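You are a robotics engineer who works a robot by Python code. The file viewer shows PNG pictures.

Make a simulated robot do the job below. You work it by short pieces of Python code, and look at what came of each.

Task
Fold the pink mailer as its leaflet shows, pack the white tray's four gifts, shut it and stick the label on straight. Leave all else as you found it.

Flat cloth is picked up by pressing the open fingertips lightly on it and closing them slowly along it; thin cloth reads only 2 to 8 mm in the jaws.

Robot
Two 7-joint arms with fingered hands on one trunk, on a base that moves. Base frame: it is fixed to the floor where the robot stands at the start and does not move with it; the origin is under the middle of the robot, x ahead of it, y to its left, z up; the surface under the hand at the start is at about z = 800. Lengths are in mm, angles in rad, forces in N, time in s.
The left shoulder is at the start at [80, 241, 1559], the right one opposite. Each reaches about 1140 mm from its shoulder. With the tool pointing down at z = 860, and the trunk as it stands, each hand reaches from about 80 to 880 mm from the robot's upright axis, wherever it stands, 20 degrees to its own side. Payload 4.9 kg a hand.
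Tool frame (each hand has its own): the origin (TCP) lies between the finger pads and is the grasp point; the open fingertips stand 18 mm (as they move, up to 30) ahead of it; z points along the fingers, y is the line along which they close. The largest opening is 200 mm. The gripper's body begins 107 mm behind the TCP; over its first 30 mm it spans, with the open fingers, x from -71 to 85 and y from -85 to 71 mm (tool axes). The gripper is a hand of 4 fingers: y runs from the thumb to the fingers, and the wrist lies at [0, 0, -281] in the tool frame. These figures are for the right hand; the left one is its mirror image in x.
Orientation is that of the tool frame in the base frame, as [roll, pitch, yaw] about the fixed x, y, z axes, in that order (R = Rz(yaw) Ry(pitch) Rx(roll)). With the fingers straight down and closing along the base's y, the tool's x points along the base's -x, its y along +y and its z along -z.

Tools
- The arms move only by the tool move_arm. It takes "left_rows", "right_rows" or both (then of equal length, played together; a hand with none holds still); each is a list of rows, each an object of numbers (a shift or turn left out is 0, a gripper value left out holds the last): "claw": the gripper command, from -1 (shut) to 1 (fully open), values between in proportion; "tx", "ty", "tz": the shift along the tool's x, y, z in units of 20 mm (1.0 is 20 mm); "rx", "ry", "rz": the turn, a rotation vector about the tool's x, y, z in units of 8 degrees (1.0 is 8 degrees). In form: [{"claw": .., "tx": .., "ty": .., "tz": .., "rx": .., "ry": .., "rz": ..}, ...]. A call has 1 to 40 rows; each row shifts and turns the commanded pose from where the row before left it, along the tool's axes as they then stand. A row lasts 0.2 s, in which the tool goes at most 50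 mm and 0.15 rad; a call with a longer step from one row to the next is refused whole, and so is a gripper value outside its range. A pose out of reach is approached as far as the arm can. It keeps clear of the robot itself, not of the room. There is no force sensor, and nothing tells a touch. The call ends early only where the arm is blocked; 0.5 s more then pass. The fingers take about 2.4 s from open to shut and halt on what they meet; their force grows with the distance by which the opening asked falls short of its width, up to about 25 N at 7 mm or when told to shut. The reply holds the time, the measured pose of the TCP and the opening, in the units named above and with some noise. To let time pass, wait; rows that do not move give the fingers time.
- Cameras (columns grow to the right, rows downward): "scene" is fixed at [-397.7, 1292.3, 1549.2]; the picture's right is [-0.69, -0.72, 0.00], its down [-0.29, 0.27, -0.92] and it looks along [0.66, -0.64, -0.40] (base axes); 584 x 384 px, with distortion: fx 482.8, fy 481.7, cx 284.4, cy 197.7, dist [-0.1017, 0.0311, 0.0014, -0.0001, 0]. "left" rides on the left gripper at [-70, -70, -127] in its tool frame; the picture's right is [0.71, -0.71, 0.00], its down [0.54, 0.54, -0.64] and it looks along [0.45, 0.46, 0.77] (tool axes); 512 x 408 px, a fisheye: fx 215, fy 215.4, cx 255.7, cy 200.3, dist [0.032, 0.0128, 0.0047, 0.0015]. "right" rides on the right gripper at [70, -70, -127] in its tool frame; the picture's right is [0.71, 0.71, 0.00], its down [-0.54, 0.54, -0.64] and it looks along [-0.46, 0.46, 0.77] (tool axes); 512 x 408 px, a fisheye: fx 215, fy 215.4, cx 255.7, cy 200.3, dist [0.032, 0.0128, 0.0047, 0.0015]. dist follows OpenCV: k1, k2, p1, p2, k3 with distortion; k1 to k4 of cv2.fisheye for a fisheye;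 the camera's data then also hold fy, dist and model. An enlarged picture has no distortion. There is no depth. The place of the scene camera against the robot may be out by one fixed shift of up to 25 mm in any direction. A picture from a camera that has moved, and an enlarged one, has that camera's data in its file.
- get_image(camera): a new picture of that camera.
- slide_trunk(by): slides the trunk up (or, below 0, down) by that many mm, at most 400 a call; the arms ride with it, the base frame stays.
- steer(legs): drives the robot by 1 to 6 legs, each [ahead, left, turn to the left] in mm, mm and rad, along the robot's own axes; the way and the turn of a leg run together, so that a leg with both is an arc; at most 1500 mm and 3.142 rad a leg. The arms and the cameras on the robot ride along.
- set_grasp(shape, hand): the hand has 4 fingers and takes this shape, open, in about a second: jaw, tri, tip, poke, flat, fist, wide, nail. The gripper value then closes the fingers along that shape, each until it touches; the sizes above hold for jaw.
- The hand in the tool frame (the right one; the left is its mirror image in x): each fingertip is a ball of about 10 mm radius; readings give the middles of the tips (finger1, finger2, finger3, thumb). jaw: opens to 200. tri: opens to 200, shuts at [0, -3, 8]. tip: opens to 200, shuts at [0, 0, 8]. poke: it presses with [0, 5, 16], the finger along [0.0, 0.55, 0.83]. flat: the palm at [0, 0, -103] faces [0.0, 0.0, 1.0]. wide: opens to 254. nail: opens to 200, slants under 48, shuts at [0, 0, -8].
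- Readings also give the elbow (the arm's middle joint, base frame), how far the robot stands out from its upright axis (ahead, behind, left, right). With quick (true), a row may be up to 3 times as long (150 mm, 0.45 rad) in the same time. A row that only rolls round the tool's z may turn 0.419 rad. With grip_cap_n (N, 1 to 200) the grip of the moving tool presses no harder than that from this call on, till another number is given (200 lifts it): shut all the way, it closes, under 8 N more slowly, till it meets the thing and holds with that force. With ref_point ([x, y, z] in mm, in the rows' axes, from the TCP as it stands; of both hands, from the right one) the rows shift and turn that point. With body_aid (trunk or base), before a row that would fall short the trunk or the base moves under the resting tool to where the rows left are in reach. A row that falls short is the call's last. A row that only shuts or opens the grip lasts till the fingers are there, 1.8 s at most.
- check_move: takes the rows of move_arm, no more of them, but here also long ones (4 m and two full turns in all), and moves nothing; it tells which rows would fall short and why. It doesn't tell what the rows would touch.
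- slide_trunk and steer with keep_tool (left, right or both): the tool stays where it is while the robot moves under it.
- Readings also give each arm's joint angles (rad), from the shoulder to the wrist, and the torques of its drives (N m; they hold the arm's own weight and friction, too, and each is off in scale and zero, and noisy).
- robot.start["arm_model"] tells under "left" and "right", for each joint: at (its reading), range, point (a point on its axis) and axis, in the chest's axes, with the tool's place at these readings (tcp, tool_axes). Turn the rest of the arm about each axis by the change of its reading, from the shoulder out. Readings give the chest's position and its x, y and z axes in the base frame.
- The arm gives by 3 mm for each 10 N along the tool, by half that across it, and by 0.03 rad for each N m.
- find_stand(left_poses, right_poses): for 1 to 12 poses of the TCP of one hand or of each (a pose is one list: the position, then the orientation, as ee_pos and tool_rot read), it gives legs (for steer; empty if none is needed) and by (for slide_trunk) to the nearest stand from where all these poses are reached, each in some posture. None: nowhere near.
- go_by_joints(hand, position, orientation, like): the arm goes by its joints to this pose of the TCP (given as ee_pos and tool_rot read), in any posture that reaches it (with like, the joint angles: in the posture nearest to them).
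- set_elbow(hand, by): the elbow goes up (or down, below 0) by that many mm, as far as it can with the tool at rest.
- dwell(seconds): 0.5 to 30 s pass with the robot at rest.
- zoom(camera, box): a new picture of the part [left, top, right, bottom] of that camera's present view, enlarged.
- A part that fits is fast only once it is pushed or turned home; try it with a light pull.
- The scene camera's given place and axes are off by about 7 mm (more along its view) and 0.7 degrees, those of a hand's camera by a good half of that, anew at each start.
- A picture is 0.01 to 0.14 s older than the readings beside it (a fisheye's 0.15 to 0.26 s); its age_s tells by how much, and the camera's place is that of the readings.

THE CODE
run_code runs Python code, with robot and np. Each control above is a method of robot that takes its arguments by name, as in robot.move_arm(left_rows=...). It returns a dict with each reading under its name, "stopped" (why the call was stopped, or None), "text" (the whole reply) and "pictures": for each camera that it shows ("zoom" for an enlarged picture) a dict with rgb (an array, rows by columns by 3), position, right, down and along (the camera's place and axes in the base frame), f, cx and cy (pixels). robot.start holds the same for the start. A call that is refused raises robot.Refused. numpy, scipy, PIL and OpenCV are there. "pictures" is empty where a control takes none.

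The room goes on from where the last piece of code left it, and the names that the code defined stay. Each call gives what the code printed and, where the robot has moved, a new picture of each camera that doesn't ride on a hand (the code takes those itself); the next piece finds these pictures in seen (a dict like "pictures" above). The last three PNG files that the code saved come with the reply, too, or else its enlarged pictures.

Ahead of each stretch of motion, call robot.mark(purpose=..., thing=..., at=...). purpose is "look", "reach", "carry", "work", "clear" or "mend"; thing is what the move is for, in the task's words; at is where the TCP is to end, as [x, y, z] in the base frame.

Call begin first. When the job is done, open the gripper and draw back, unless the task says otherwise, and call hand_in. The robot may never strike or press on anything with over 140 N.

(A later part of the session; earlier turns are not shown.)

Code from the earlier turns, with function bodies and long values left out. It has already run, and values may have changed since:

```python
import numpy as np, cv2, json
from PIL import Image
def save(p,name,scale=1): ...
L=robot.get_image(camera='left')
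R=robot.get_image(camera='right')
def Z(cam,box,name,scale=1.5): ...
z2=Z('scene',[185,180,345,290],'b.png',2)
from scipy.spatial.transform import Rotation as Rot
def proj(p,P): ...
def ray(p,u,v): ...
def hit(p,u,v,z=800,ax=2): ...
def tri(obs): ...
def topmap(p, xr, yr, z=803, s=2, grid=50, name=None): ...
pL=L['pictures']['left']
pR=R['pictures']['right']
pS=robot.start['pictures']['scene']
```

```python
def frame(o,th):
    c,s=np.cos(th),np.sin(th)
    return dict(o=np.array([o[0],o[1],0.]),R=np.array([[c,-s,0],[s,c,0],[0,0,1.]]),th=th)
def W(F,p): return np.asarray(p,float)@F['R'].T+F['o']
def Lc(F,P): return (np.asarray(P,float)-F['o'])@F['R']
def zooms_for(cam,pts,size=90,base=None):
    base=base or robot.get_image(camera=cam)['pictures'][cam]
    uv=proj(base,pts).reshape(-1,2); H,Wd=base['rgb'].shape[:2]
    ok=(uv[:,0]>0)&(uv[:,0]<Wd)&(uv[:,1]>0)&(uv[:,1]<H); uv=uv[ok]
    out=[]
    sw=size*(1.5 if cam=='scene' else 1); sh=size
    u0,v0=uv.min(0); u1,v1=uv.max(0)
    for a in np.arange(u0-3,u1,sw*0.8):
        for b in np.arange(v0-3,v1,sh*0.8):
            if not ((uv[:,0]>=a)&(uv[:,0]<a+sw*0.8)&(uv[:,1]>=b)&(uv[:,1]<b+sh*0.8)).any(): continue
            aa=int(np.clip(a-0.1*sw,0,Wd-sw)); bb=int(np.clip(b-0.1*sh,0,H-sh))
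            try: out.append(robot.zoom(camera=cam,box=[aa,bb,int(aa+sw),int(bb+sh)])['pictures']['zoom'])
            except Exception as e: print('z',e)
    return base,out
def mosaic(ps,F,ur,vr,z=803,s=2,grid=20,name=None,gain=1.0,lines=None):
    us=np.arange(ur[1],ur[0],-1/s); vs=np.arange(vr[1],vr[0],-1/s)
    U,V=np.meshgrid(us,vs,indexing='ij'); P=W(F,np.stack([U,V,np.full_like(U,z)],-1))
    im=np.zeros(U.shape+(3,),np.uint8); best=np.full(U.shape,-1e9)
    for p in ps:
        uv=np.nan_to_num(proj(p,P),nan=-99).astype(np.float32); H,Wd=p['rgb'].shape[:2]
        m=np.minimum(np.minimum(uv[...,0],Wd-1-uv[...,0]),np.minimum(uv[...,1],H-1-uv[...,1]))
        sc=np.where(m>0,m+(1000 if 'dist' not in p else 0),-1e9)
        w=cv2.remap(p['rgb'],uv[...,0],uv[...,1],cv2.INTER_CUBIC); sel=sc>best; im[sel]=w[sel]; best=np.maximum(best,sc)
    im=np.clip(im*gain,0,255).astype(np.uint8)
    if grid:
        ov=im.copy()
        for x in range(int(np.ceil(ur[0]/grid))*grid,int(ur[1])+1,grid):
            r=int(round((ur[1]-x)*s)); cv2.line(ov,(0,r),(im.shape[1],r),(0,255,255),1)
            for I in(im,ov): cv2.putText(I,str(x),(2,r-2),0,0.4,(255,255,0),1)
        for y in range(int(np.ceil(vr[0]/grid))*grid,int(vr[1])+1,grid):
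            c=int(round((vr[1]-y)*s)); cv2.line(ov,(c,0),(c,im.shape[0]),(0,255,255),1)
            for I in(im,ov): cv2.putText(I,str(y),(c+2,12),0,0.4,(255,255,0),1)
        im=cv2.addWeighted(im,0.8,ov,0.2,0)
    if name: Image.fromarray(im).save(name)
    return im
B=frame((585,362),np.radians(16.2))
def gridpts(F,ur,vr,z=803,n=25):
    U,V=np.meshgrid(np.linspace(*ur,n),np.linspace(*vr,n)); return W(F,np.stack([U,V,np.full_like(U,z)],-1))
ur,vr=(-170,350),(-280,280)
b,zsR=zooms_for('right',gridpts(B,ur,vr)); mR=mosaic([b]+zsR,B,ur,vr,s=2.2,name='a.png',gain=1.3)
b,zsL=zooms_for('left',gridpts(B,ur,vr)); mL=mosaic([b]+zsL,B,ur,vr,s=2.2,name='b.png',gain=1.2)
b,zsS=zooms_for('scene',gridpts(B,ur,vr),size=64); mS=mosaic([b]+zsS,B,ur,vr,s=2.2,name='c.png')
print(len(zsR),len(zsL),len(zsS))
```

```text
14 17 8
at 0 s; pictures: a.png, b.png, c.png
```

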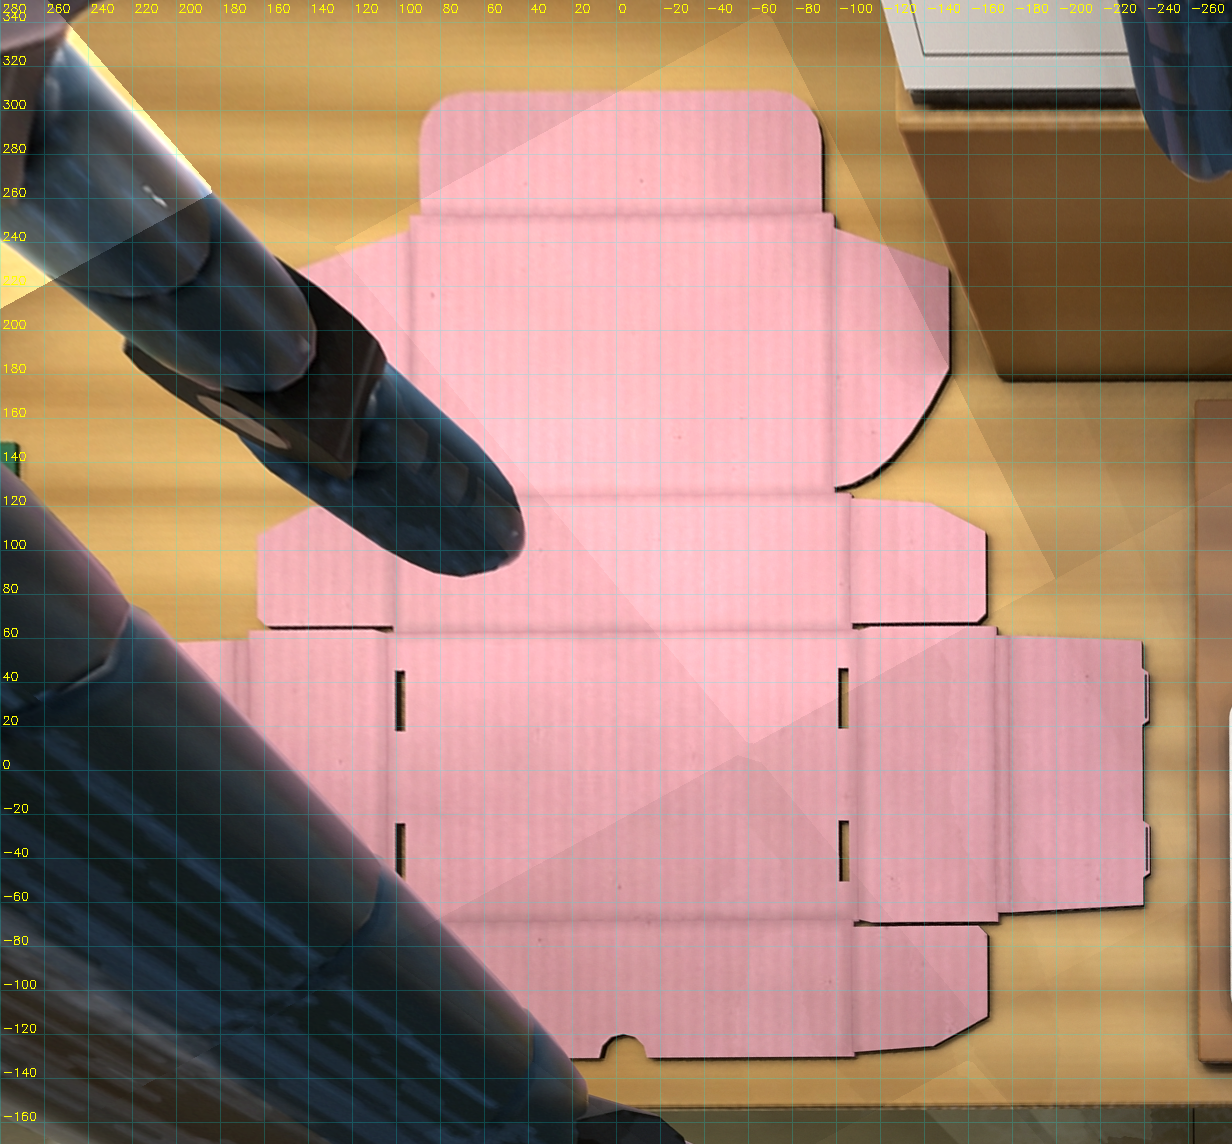

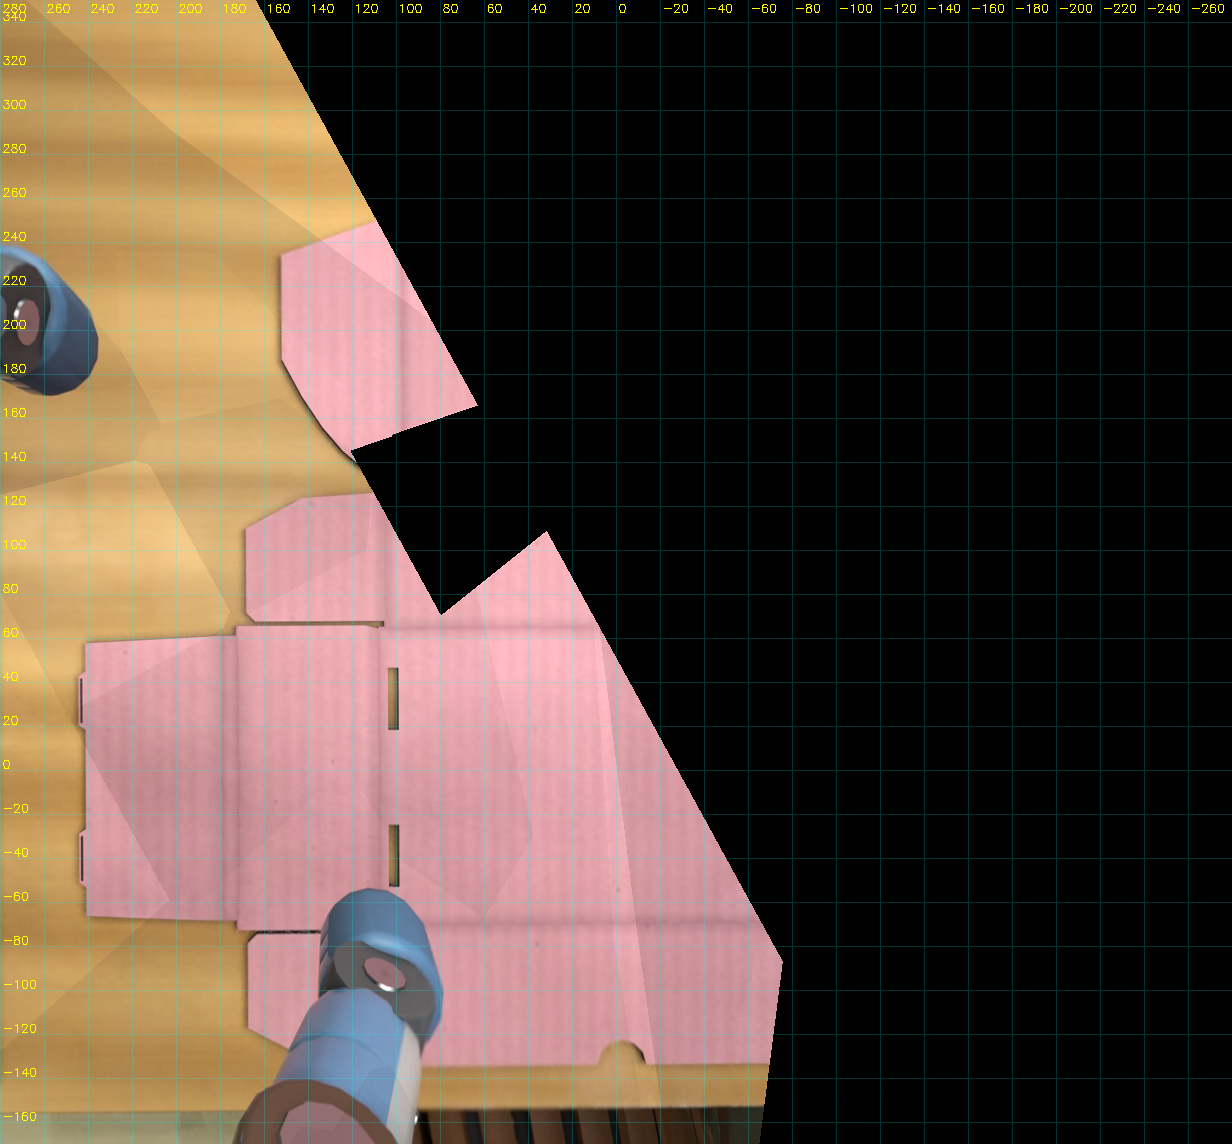

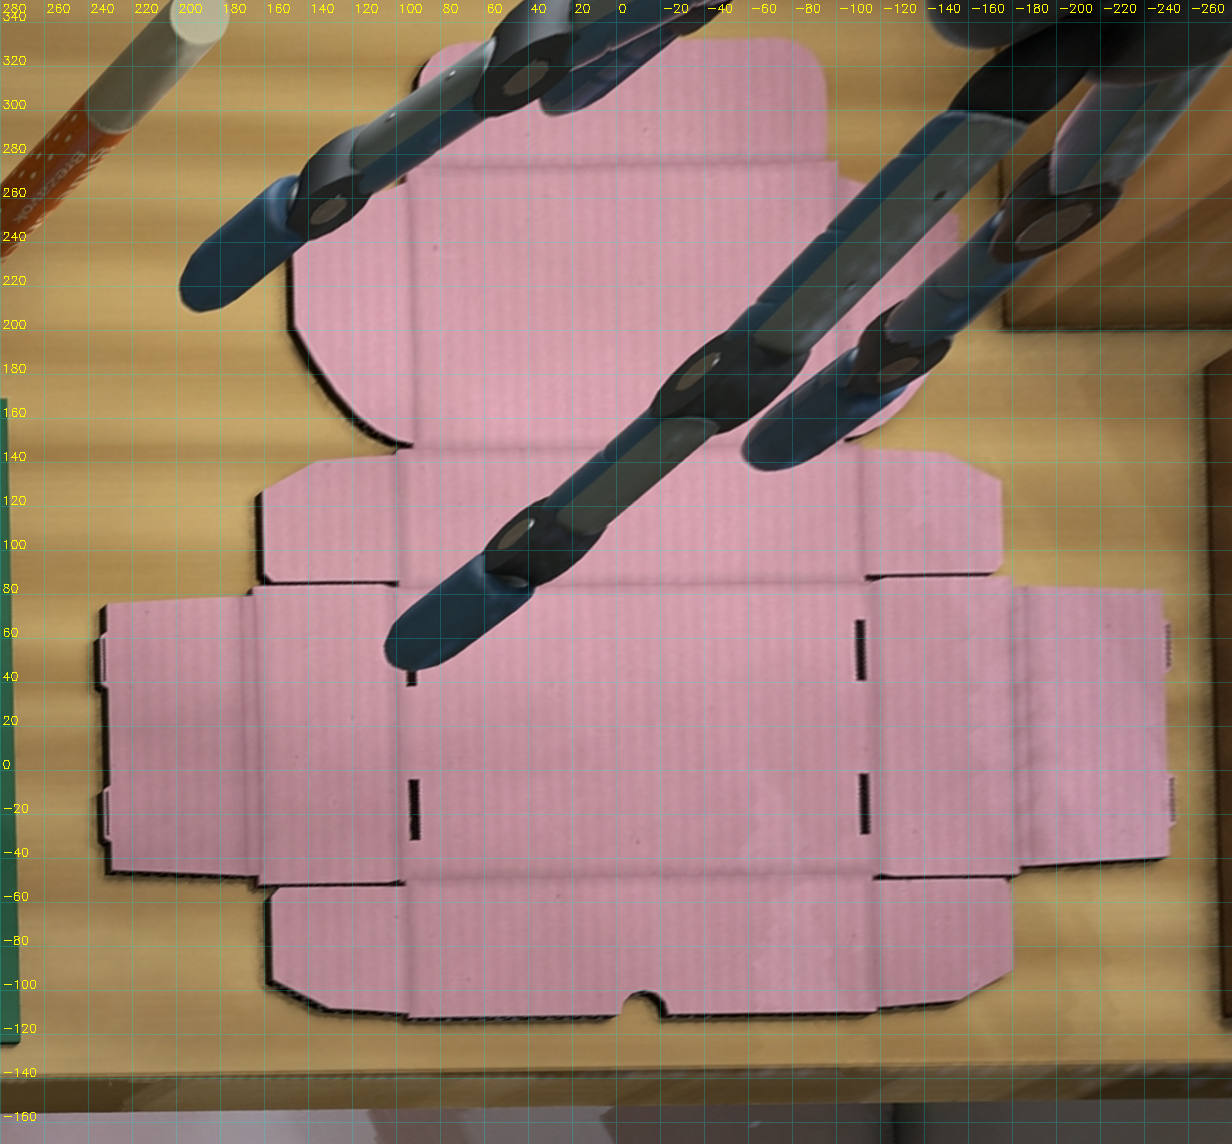

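```python
s1=Z('scene',[0,0,340,200],'a.png',2)
s2=Z('scene',[290,130,584,384],'b.png',1.6)
mosaic([pR],B,(-1100,100),(-900,700),z=0,s=0.7,grid=100,name='c.png',gain=2);
```

```text
at 0 s; pictures: a.png, b.png, c.png
```

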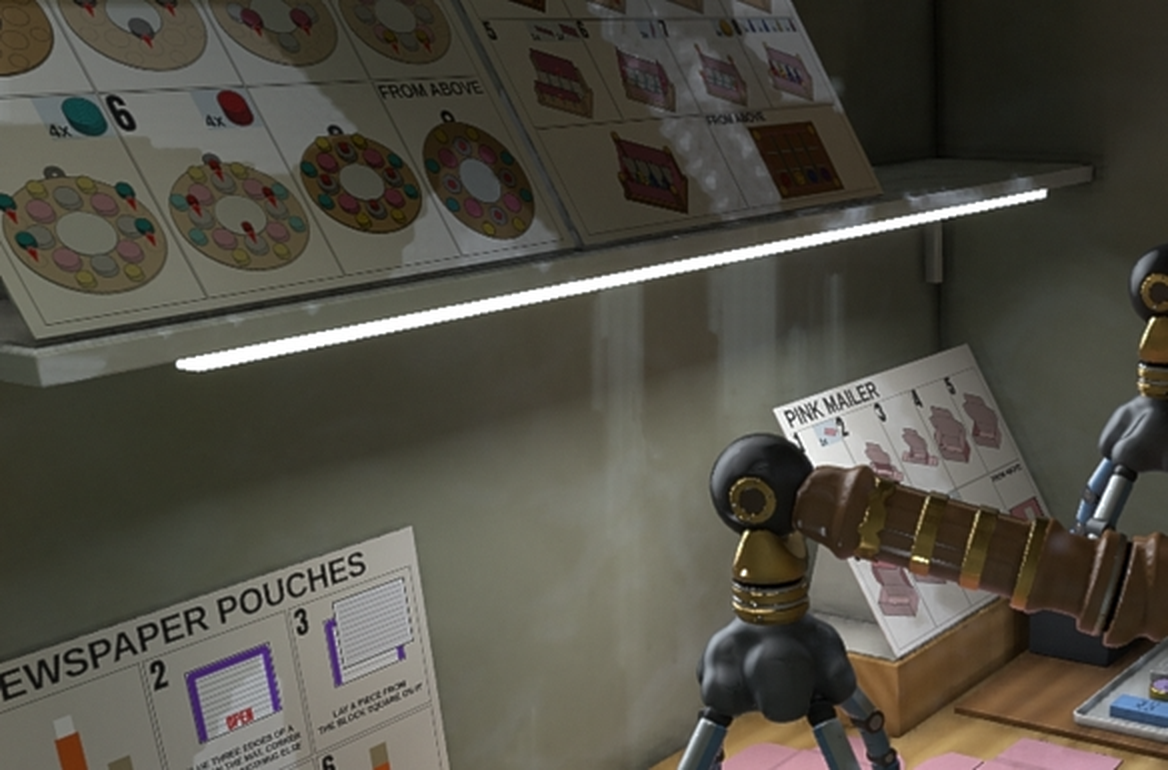

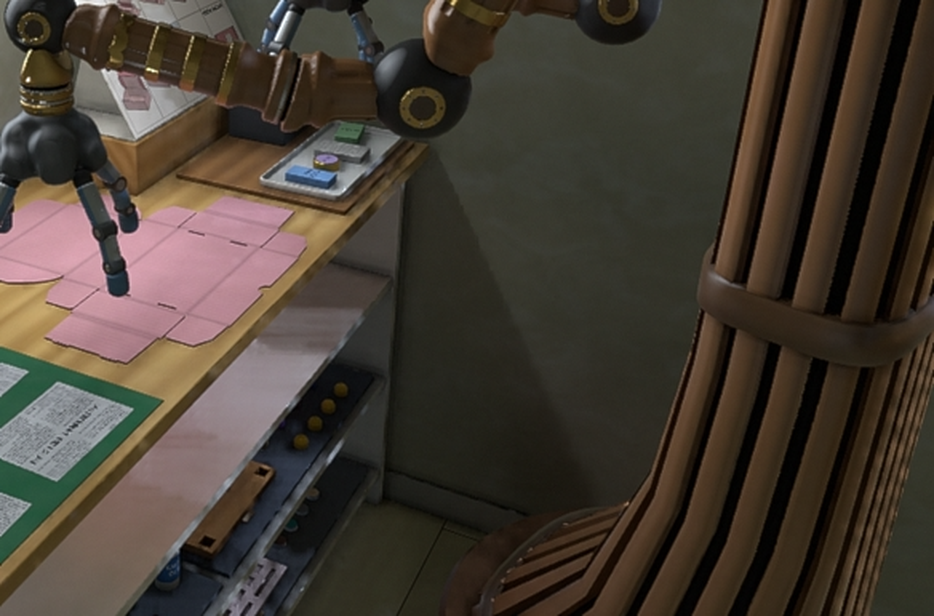

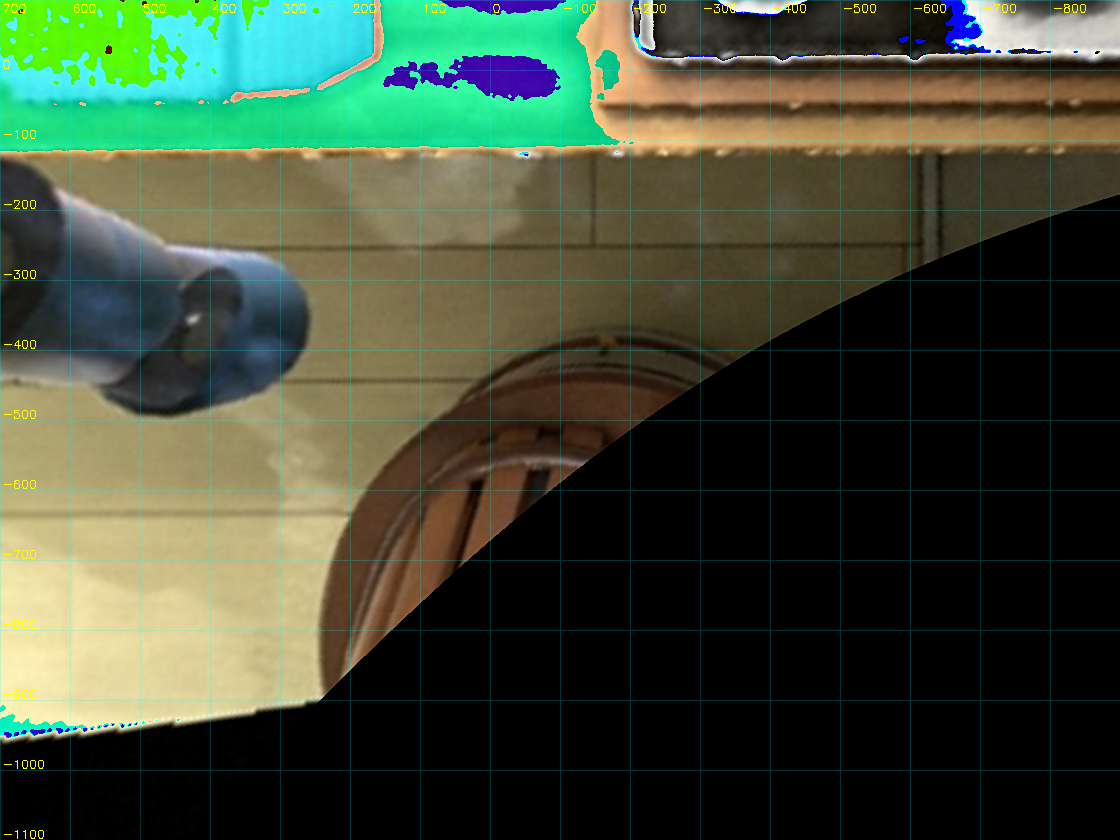

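```python
def hitF(p,u,v,F,ax,val):
    d=ray(p,u,v)@F['R']; o=Lc(F,p['position']); return o+d*(val-o[ax])/d[ax]
print('corner',hitF(s1,937/2,160/2,B,1,-625), 'front right',hitF(s1,1090/2,168/2,B,1,-625),hitF(s1,1090/2,182/2,B,1,-625))
zt=hitF(s1,1090/2,168/2,B,1,-625)[2]
print('front left',hitF(s1,38/2,350/2,B,2,zt))
print('wall/table',hitF(s1,655/2,765/2,B,2,800))
print('wood box', hitF(s1,897/2,733/2,B,2,800)); c=hitF(s1,897/2,733/2,B,2,800)
print(hitF(s1,897/2,660/2,B,1,c[1]), 'leaflet top', hitF(s1,773/2,408/2,B,1,c[1]-5))
# arm model
AM=robot.start['arm_model']
def fk(side,q,full=False):
    m=AM[side]; R=np.eye(3); t=np.zeros(3); pts=[];axs=[]
    for i in range(7):
        p=R@np.array(m['point'][i])+t; a=R@np.array(m['axis'][i]); a/=np.linalg.norm(a)
        pts.append(p);axs.append(a)
        Ri=Rot.from_rotvec(a*(q[i]-m['at'][i])).as_matrix()
        R=Ri@R; t=Ri@(t-p)+p
    T=R@np.array(m['tcp'])+t; Rt=R@np.array(m['tool_axes']).T
    return (T,Rt,np.array(pts),np.array(axs)) if full else (T,Rt)
st=robot.start
C=np.array(st['chest position']); CA=np.array(st['chest axes']).T
for s in('left','right'):
    T,Rt,pts,_=fk(s,st[s+'_joint angles'],True); print(s,CA@T+C,st[s+'_ee_pos']); print((pts@CA.T+C).round())
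```

```text
corner [ 418.94392513 -625.         1375.87352922] front right [ 203.57378794 -625.         1375.633965  ] [ 203.09109451 -625.         1359.59378339]
front left [ 214.25770124  664.13457993 1375.633965  ]
wall/table [394.74259141   8.94976421 800.        ]
wood box [ 213.28337313 -191.61627721  800.        ]
[ 211.04143123 -191.61627721  889.37551489] leaflet top [ 368.25699251 -196.61627721 1151.67307094]
left [545.49072606 597.685572   934.93398835] [550.0, 598.7, 932.2]
[[  79.  241. 1669.]
 [  79.  241. 1558.]
 [ 116.  261. 1431.]
 [ 232.  334. 1146.]
 [ 339.  422. 1141.]
 [ 545.  597. 1216.]
 [ 545.  597. 1146.]]
right [ 576.47135454   82.34547859 1023.38068529] [581.2, 83.9, 1021.6]
[[  79. -241. 1669.]
 [  79. -241. 1558.]
 [ 112. -198. 1435.]
 [ 222.  -83. 1163.]
 [ 344.  -20. 1183.]
 [ 576.   82. 1304.]
 [ 576.   82. 1234.]]
at 0 s; pictures: none, as the robot has not moved
```

```python
from scipy.optimize import least_squares
h1=Z('scene',[175,120,275,270],'a.png',2.6)
print(h1['rgb'].shape)
h2=Z('scene',[300,55,390,165],'b.png',2.4)
print(h2['rgb'].shape)
```

```text
(385, 584, 3)
(385, 584, 3)
at 0 s; pictures: a.png, b.png
```

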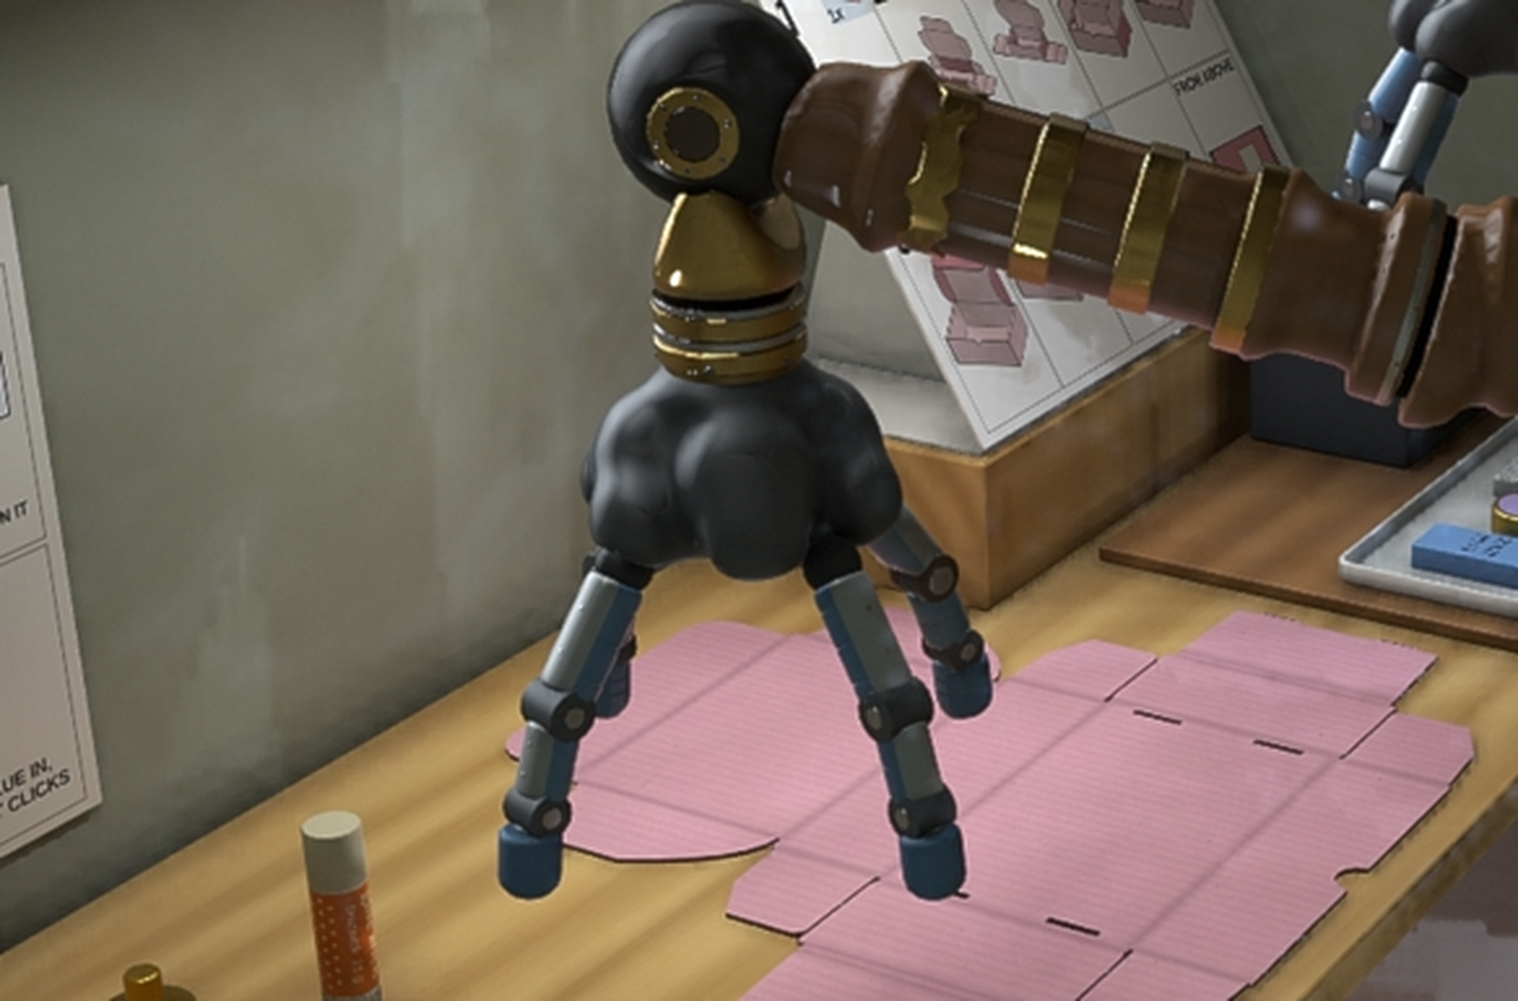

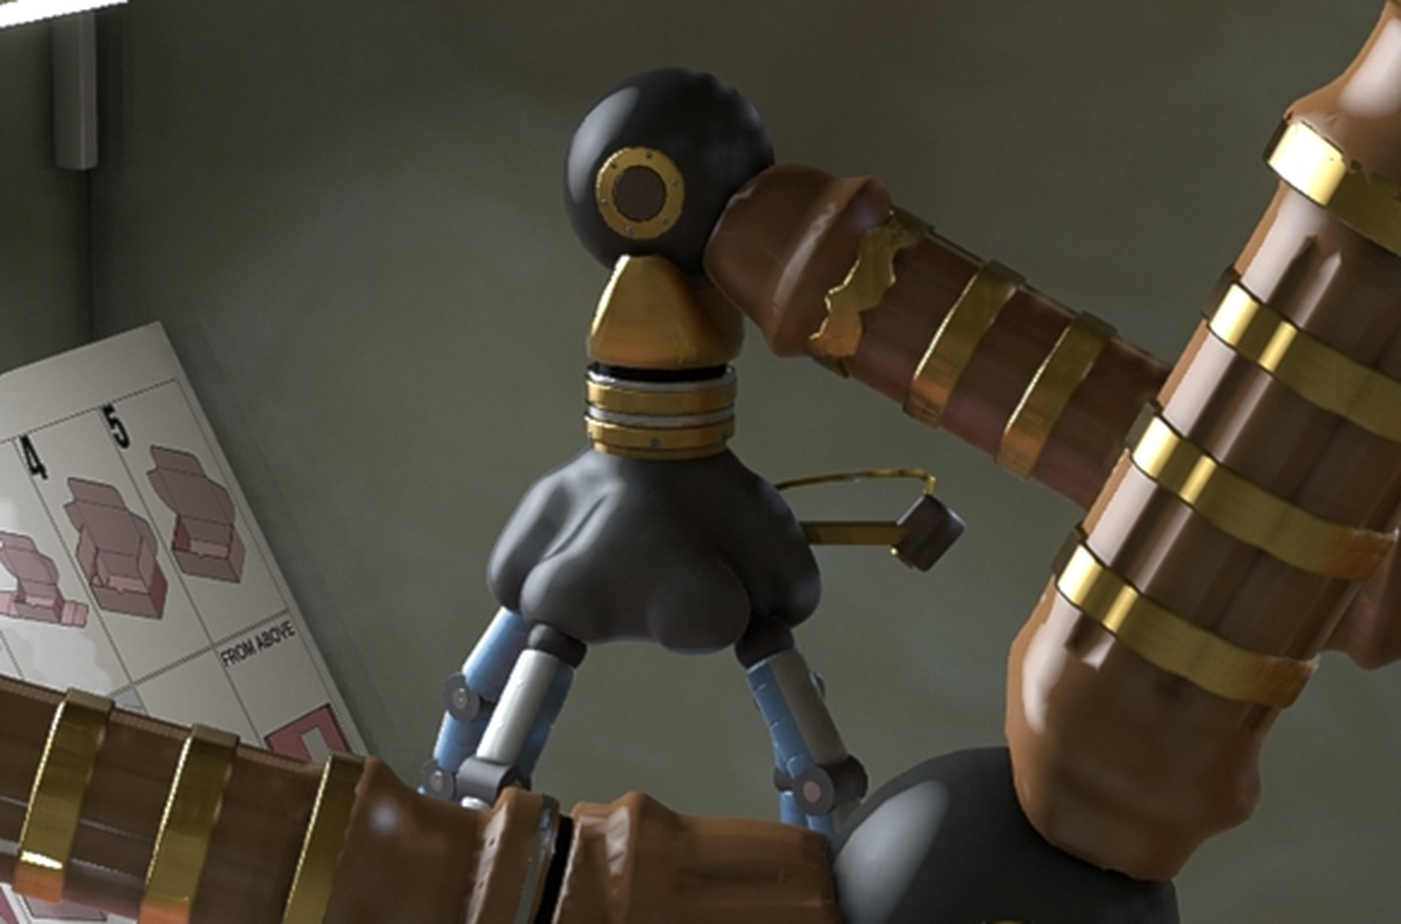

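```python
def Rtool(rpy): return Rot.from_euler('xyz',rpy).as_matrix()
# blank features: scene-mosaic reading -> best estimate from the hand cameras (B frame)
pairs=[((-15,-113),(-36.5,-103.5)),((54.5,-111),(32.5,-103)),((-18,92),(-38,100)),((-100,-12),(-121.5,-3)),((-49,-117),(-69,-108.5)),((87.5,-114),(65.5,-107.5)),((84.5,99),(66,104)),((277,-100),(253.5,-98.5)),((-45,229),(-65.5,239.5)),((75,231),(57.5,240)),((-38,-251),(-61.5,-239)),((81,-248),(58.5,-239))]
obs=[]
for a,b_ in pairs:
    obs.append((ray(pS,*proj(pS,W(B,[*a,803]))),W(B,[*b_,803]),1.0))
RL=Rtool(st['left_tool_rot']); TL=np.array(st['left_ee_pos'])
for (u,v),t in [((529,868),[0,110,8]),((933,868),[110,0,8]),((962,690),[0,-110,8]),((692+22,110),[0,0,-281])]:
    obs.append((ray(h1,u/2.6,v/2.6),TL+RL@np.array(t,float),1.0 if t[2]>0 else 0.5))
RR=Rtool(st['right_tool_rot']); TR=np.array(st['right_ee_pos'])
obs.append((ray(h2,670/2.4,172/2.4),TR+RR@np.array([0,0,-281.]),0.5))
def res(x):
    Rc=Rot.from_rotvec(x[3:]).as_matrix(); o=pS['position']+x[:3]; r=[]
    for d,P,w in obs: r+=list(w*np.cross(Rc@d,P-o)/1.5)
    return np.r_[r,x[:3]/20,x[3:]/0.012]
so=least_squares(res,np.zeros(6)); print(so.x, np.round(np.linalg.norm(so.fun[:-6].reshape(-1,3),axis=1)*1.5,1))
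SC=so.x
def fixS(p):
    q=dict(p); Rc=Rot.from_rotvec(SC[3:]).as_matrix(); q['position']=np.array(p['position'])+SC[:3]
    for k in('right','down','along'): q[k]=Rc@np.array(p[k])
    return q
h=fixS(h1)
def intool(p,u,v,R,T,ax,val=0):
    d=R.T@ray(p,u,v); o=R.T@(p['position']-T); return o+d*(val-o[ax])/d[ax]
for n,(u,v) in dict(base=(620,567),pip=(558,712),dip=(538,812),tip=(529,868),end=(529,899)).items(): print(n,intool(h,u/2.6,v/2.6,RL,TL,0).round(1))
for n,(u,v) in dict(base=(832,568),pip=(893,712),dip=(922,810),tip=(933,868)).items(): print(n,intool(h,u/2.6,v/2.6,RL,TL,1).round(1))
```

```text
[-5.15894699e+00  1.06504303e+01 -9.80898905e+00 -2.77292271e-03
 -2.22801081e-03 -1.26880893e-02] [0.2 0.2 0.9 1.9 1.1 0.7 1.4 2.7 1.9 2.2 1.2 1.3 1.6 1.2 2.8 2.5 1. ]
base [   0.    59.2 -105.1]
pip [  0.   92.7 -54.1]
dip [  0.  105.6 -15.1]
tip [  0.  111.9   7.3]
end [  0.  113.1  20.6]
base [  57.    0. -104.]
pip [ 90.9   0.  -53.7]
dip [106.3   0.  -16.6]
tip [111.8   0.    6.9]
at 0 s; pictures: none, as the robot has not moved
```

```python
robot.mark(purpose='reach',thing='pink mailer',at=list(W(B,[-100,30,850])))
r=robot.set_grasp(shape='nail',hand='left')
r=robot.set_grasp(shape='poke',hand='right')
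print(r['text'])
cur=r
h1=Z('scene',[175,150,275,270],'a.png',2)
h2=Z('scene',[300,75,390,165],'b.png',2)
pR2=robot.get_image(camera='right')['pictures']['right']; save(pR2,'c.png',2)
```

```text
time: 2.5
left_ee_pos: [550.1, 598.6, 932.5]
left_tool_rot: [-3.139, -0.002, -3.141]
left_grip_width: 199.6
left_shape: nail
left_fingertips: [[-146.7, -0.1, -12.6], [0.7, 110.1, 8.3], [145.8, -0.3, -12.5], [-0.4, -109.6, 8.5]]
left_joint angles: [0.503, 0.319, 0.195, 1.527, -0.063, -1.838, 0.866]
left_joint torques: [-1.07, 23.6, 0.29, 11.85, -0.1, -0.15, 0.37]
left_elbow: [231.4, 335.4, 1148.5]
right_ee_pos: [580.9, 83.5, 1021.9]
right_tool_rot: [-3.14, -0.001, 3.141]
right_grip_width: 0.0
right_shape: poke
right_fingertips: [[31.2, 0.3, -35.6], [0.4, 32.7, -35.6], [-30.5, 0.2, -36.7], [0.3, 4.6, 6.1]]
right_joint angles: [-0.92, 0.41, 0.452, 1.651, -0.195, -2.016, -1.155]
right_joint torques: [0.55, 24.89, -1.41, 14.0, -0.67, -0.14, 0.15]
right_elbow: [224.7, -80.6, 1166.8]
trunk travel left (down, up): [-577.0, 263.0]
robot x, y, heading: [-0.6, 1.3, -0.001]
stands out: [709.0, 300.0, 720.0, 347.0]
chest position: [4.8, 3.5, 1558.1]
chest axes: [[1.0, 0.0, -0.0035], [0.0, 1.0, -0.0022], [0.0035, 0.0022, 1.0]]
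at 2 s; pictures: scene, a.png, b.png, c.png
```

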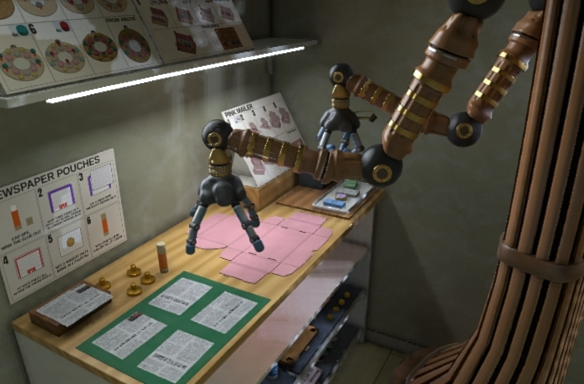

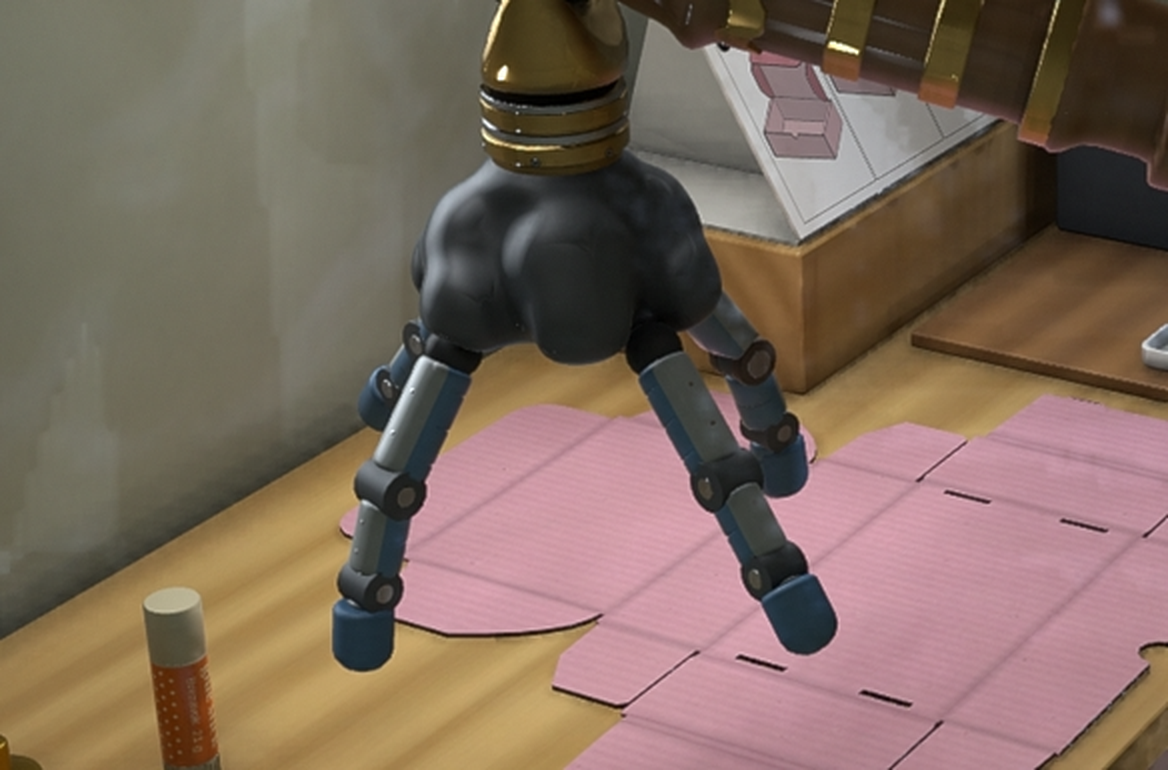

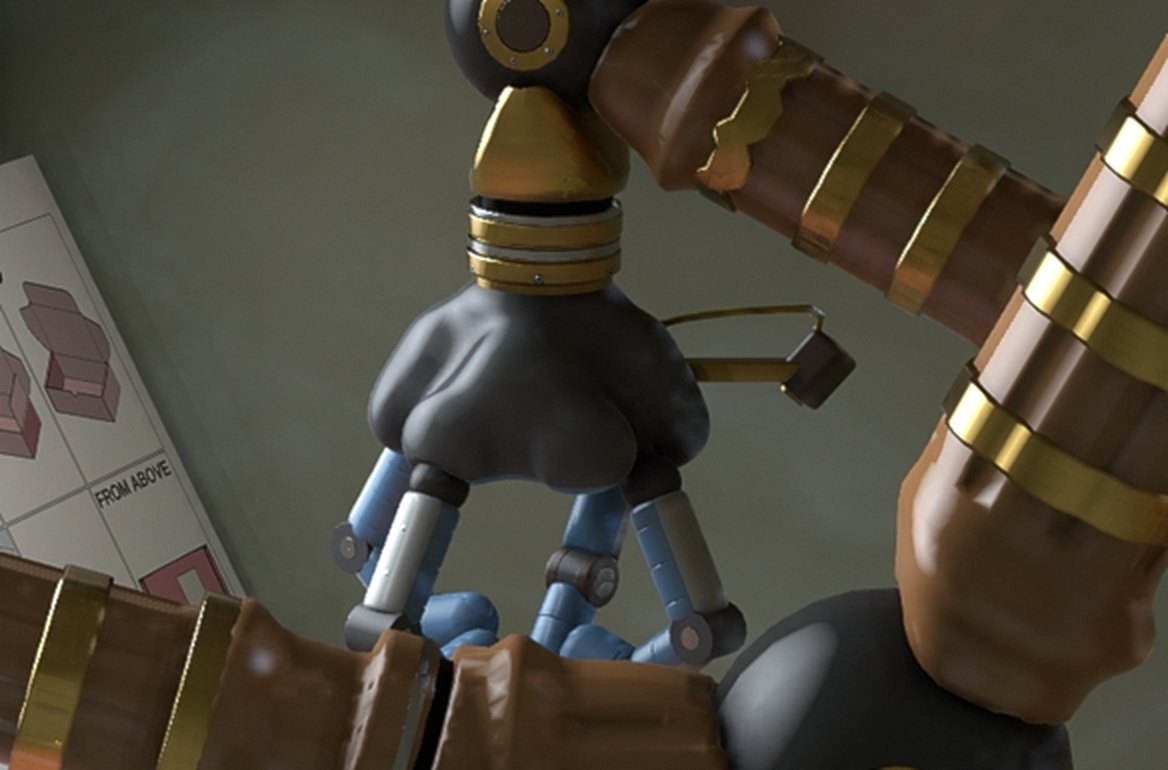

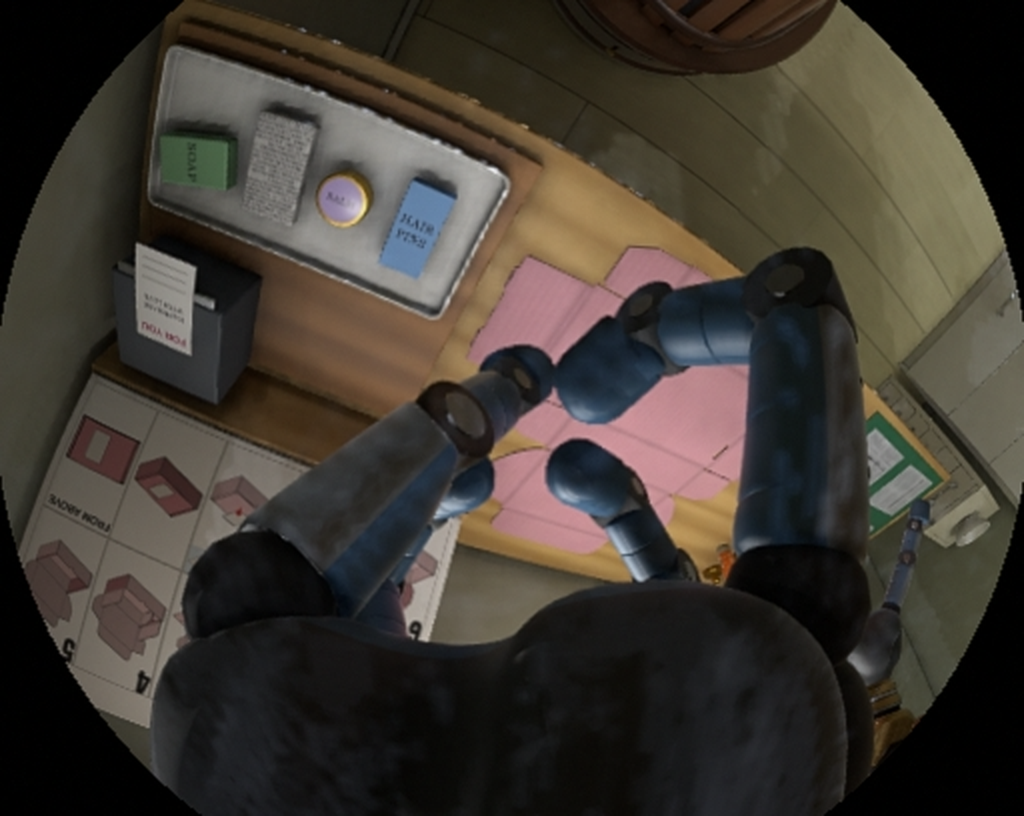

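```python
zl=Z('right',[20,195,150,295],'a.png',2)
zd=Z('right',[45,105,145,215],'b.png',2)
b,zsT=zooms_for('right',gridpts(B,(-150,200),(-620,-260),z=830),size=80); zsT=[b]+zsT
mosaic(zsT,B,(-160,260),(-640,-240),z=830,s=2.5,name='c.png',gain=1.5);
```

```text
at 2 s; pictures: a.png, b.png, c.png
```

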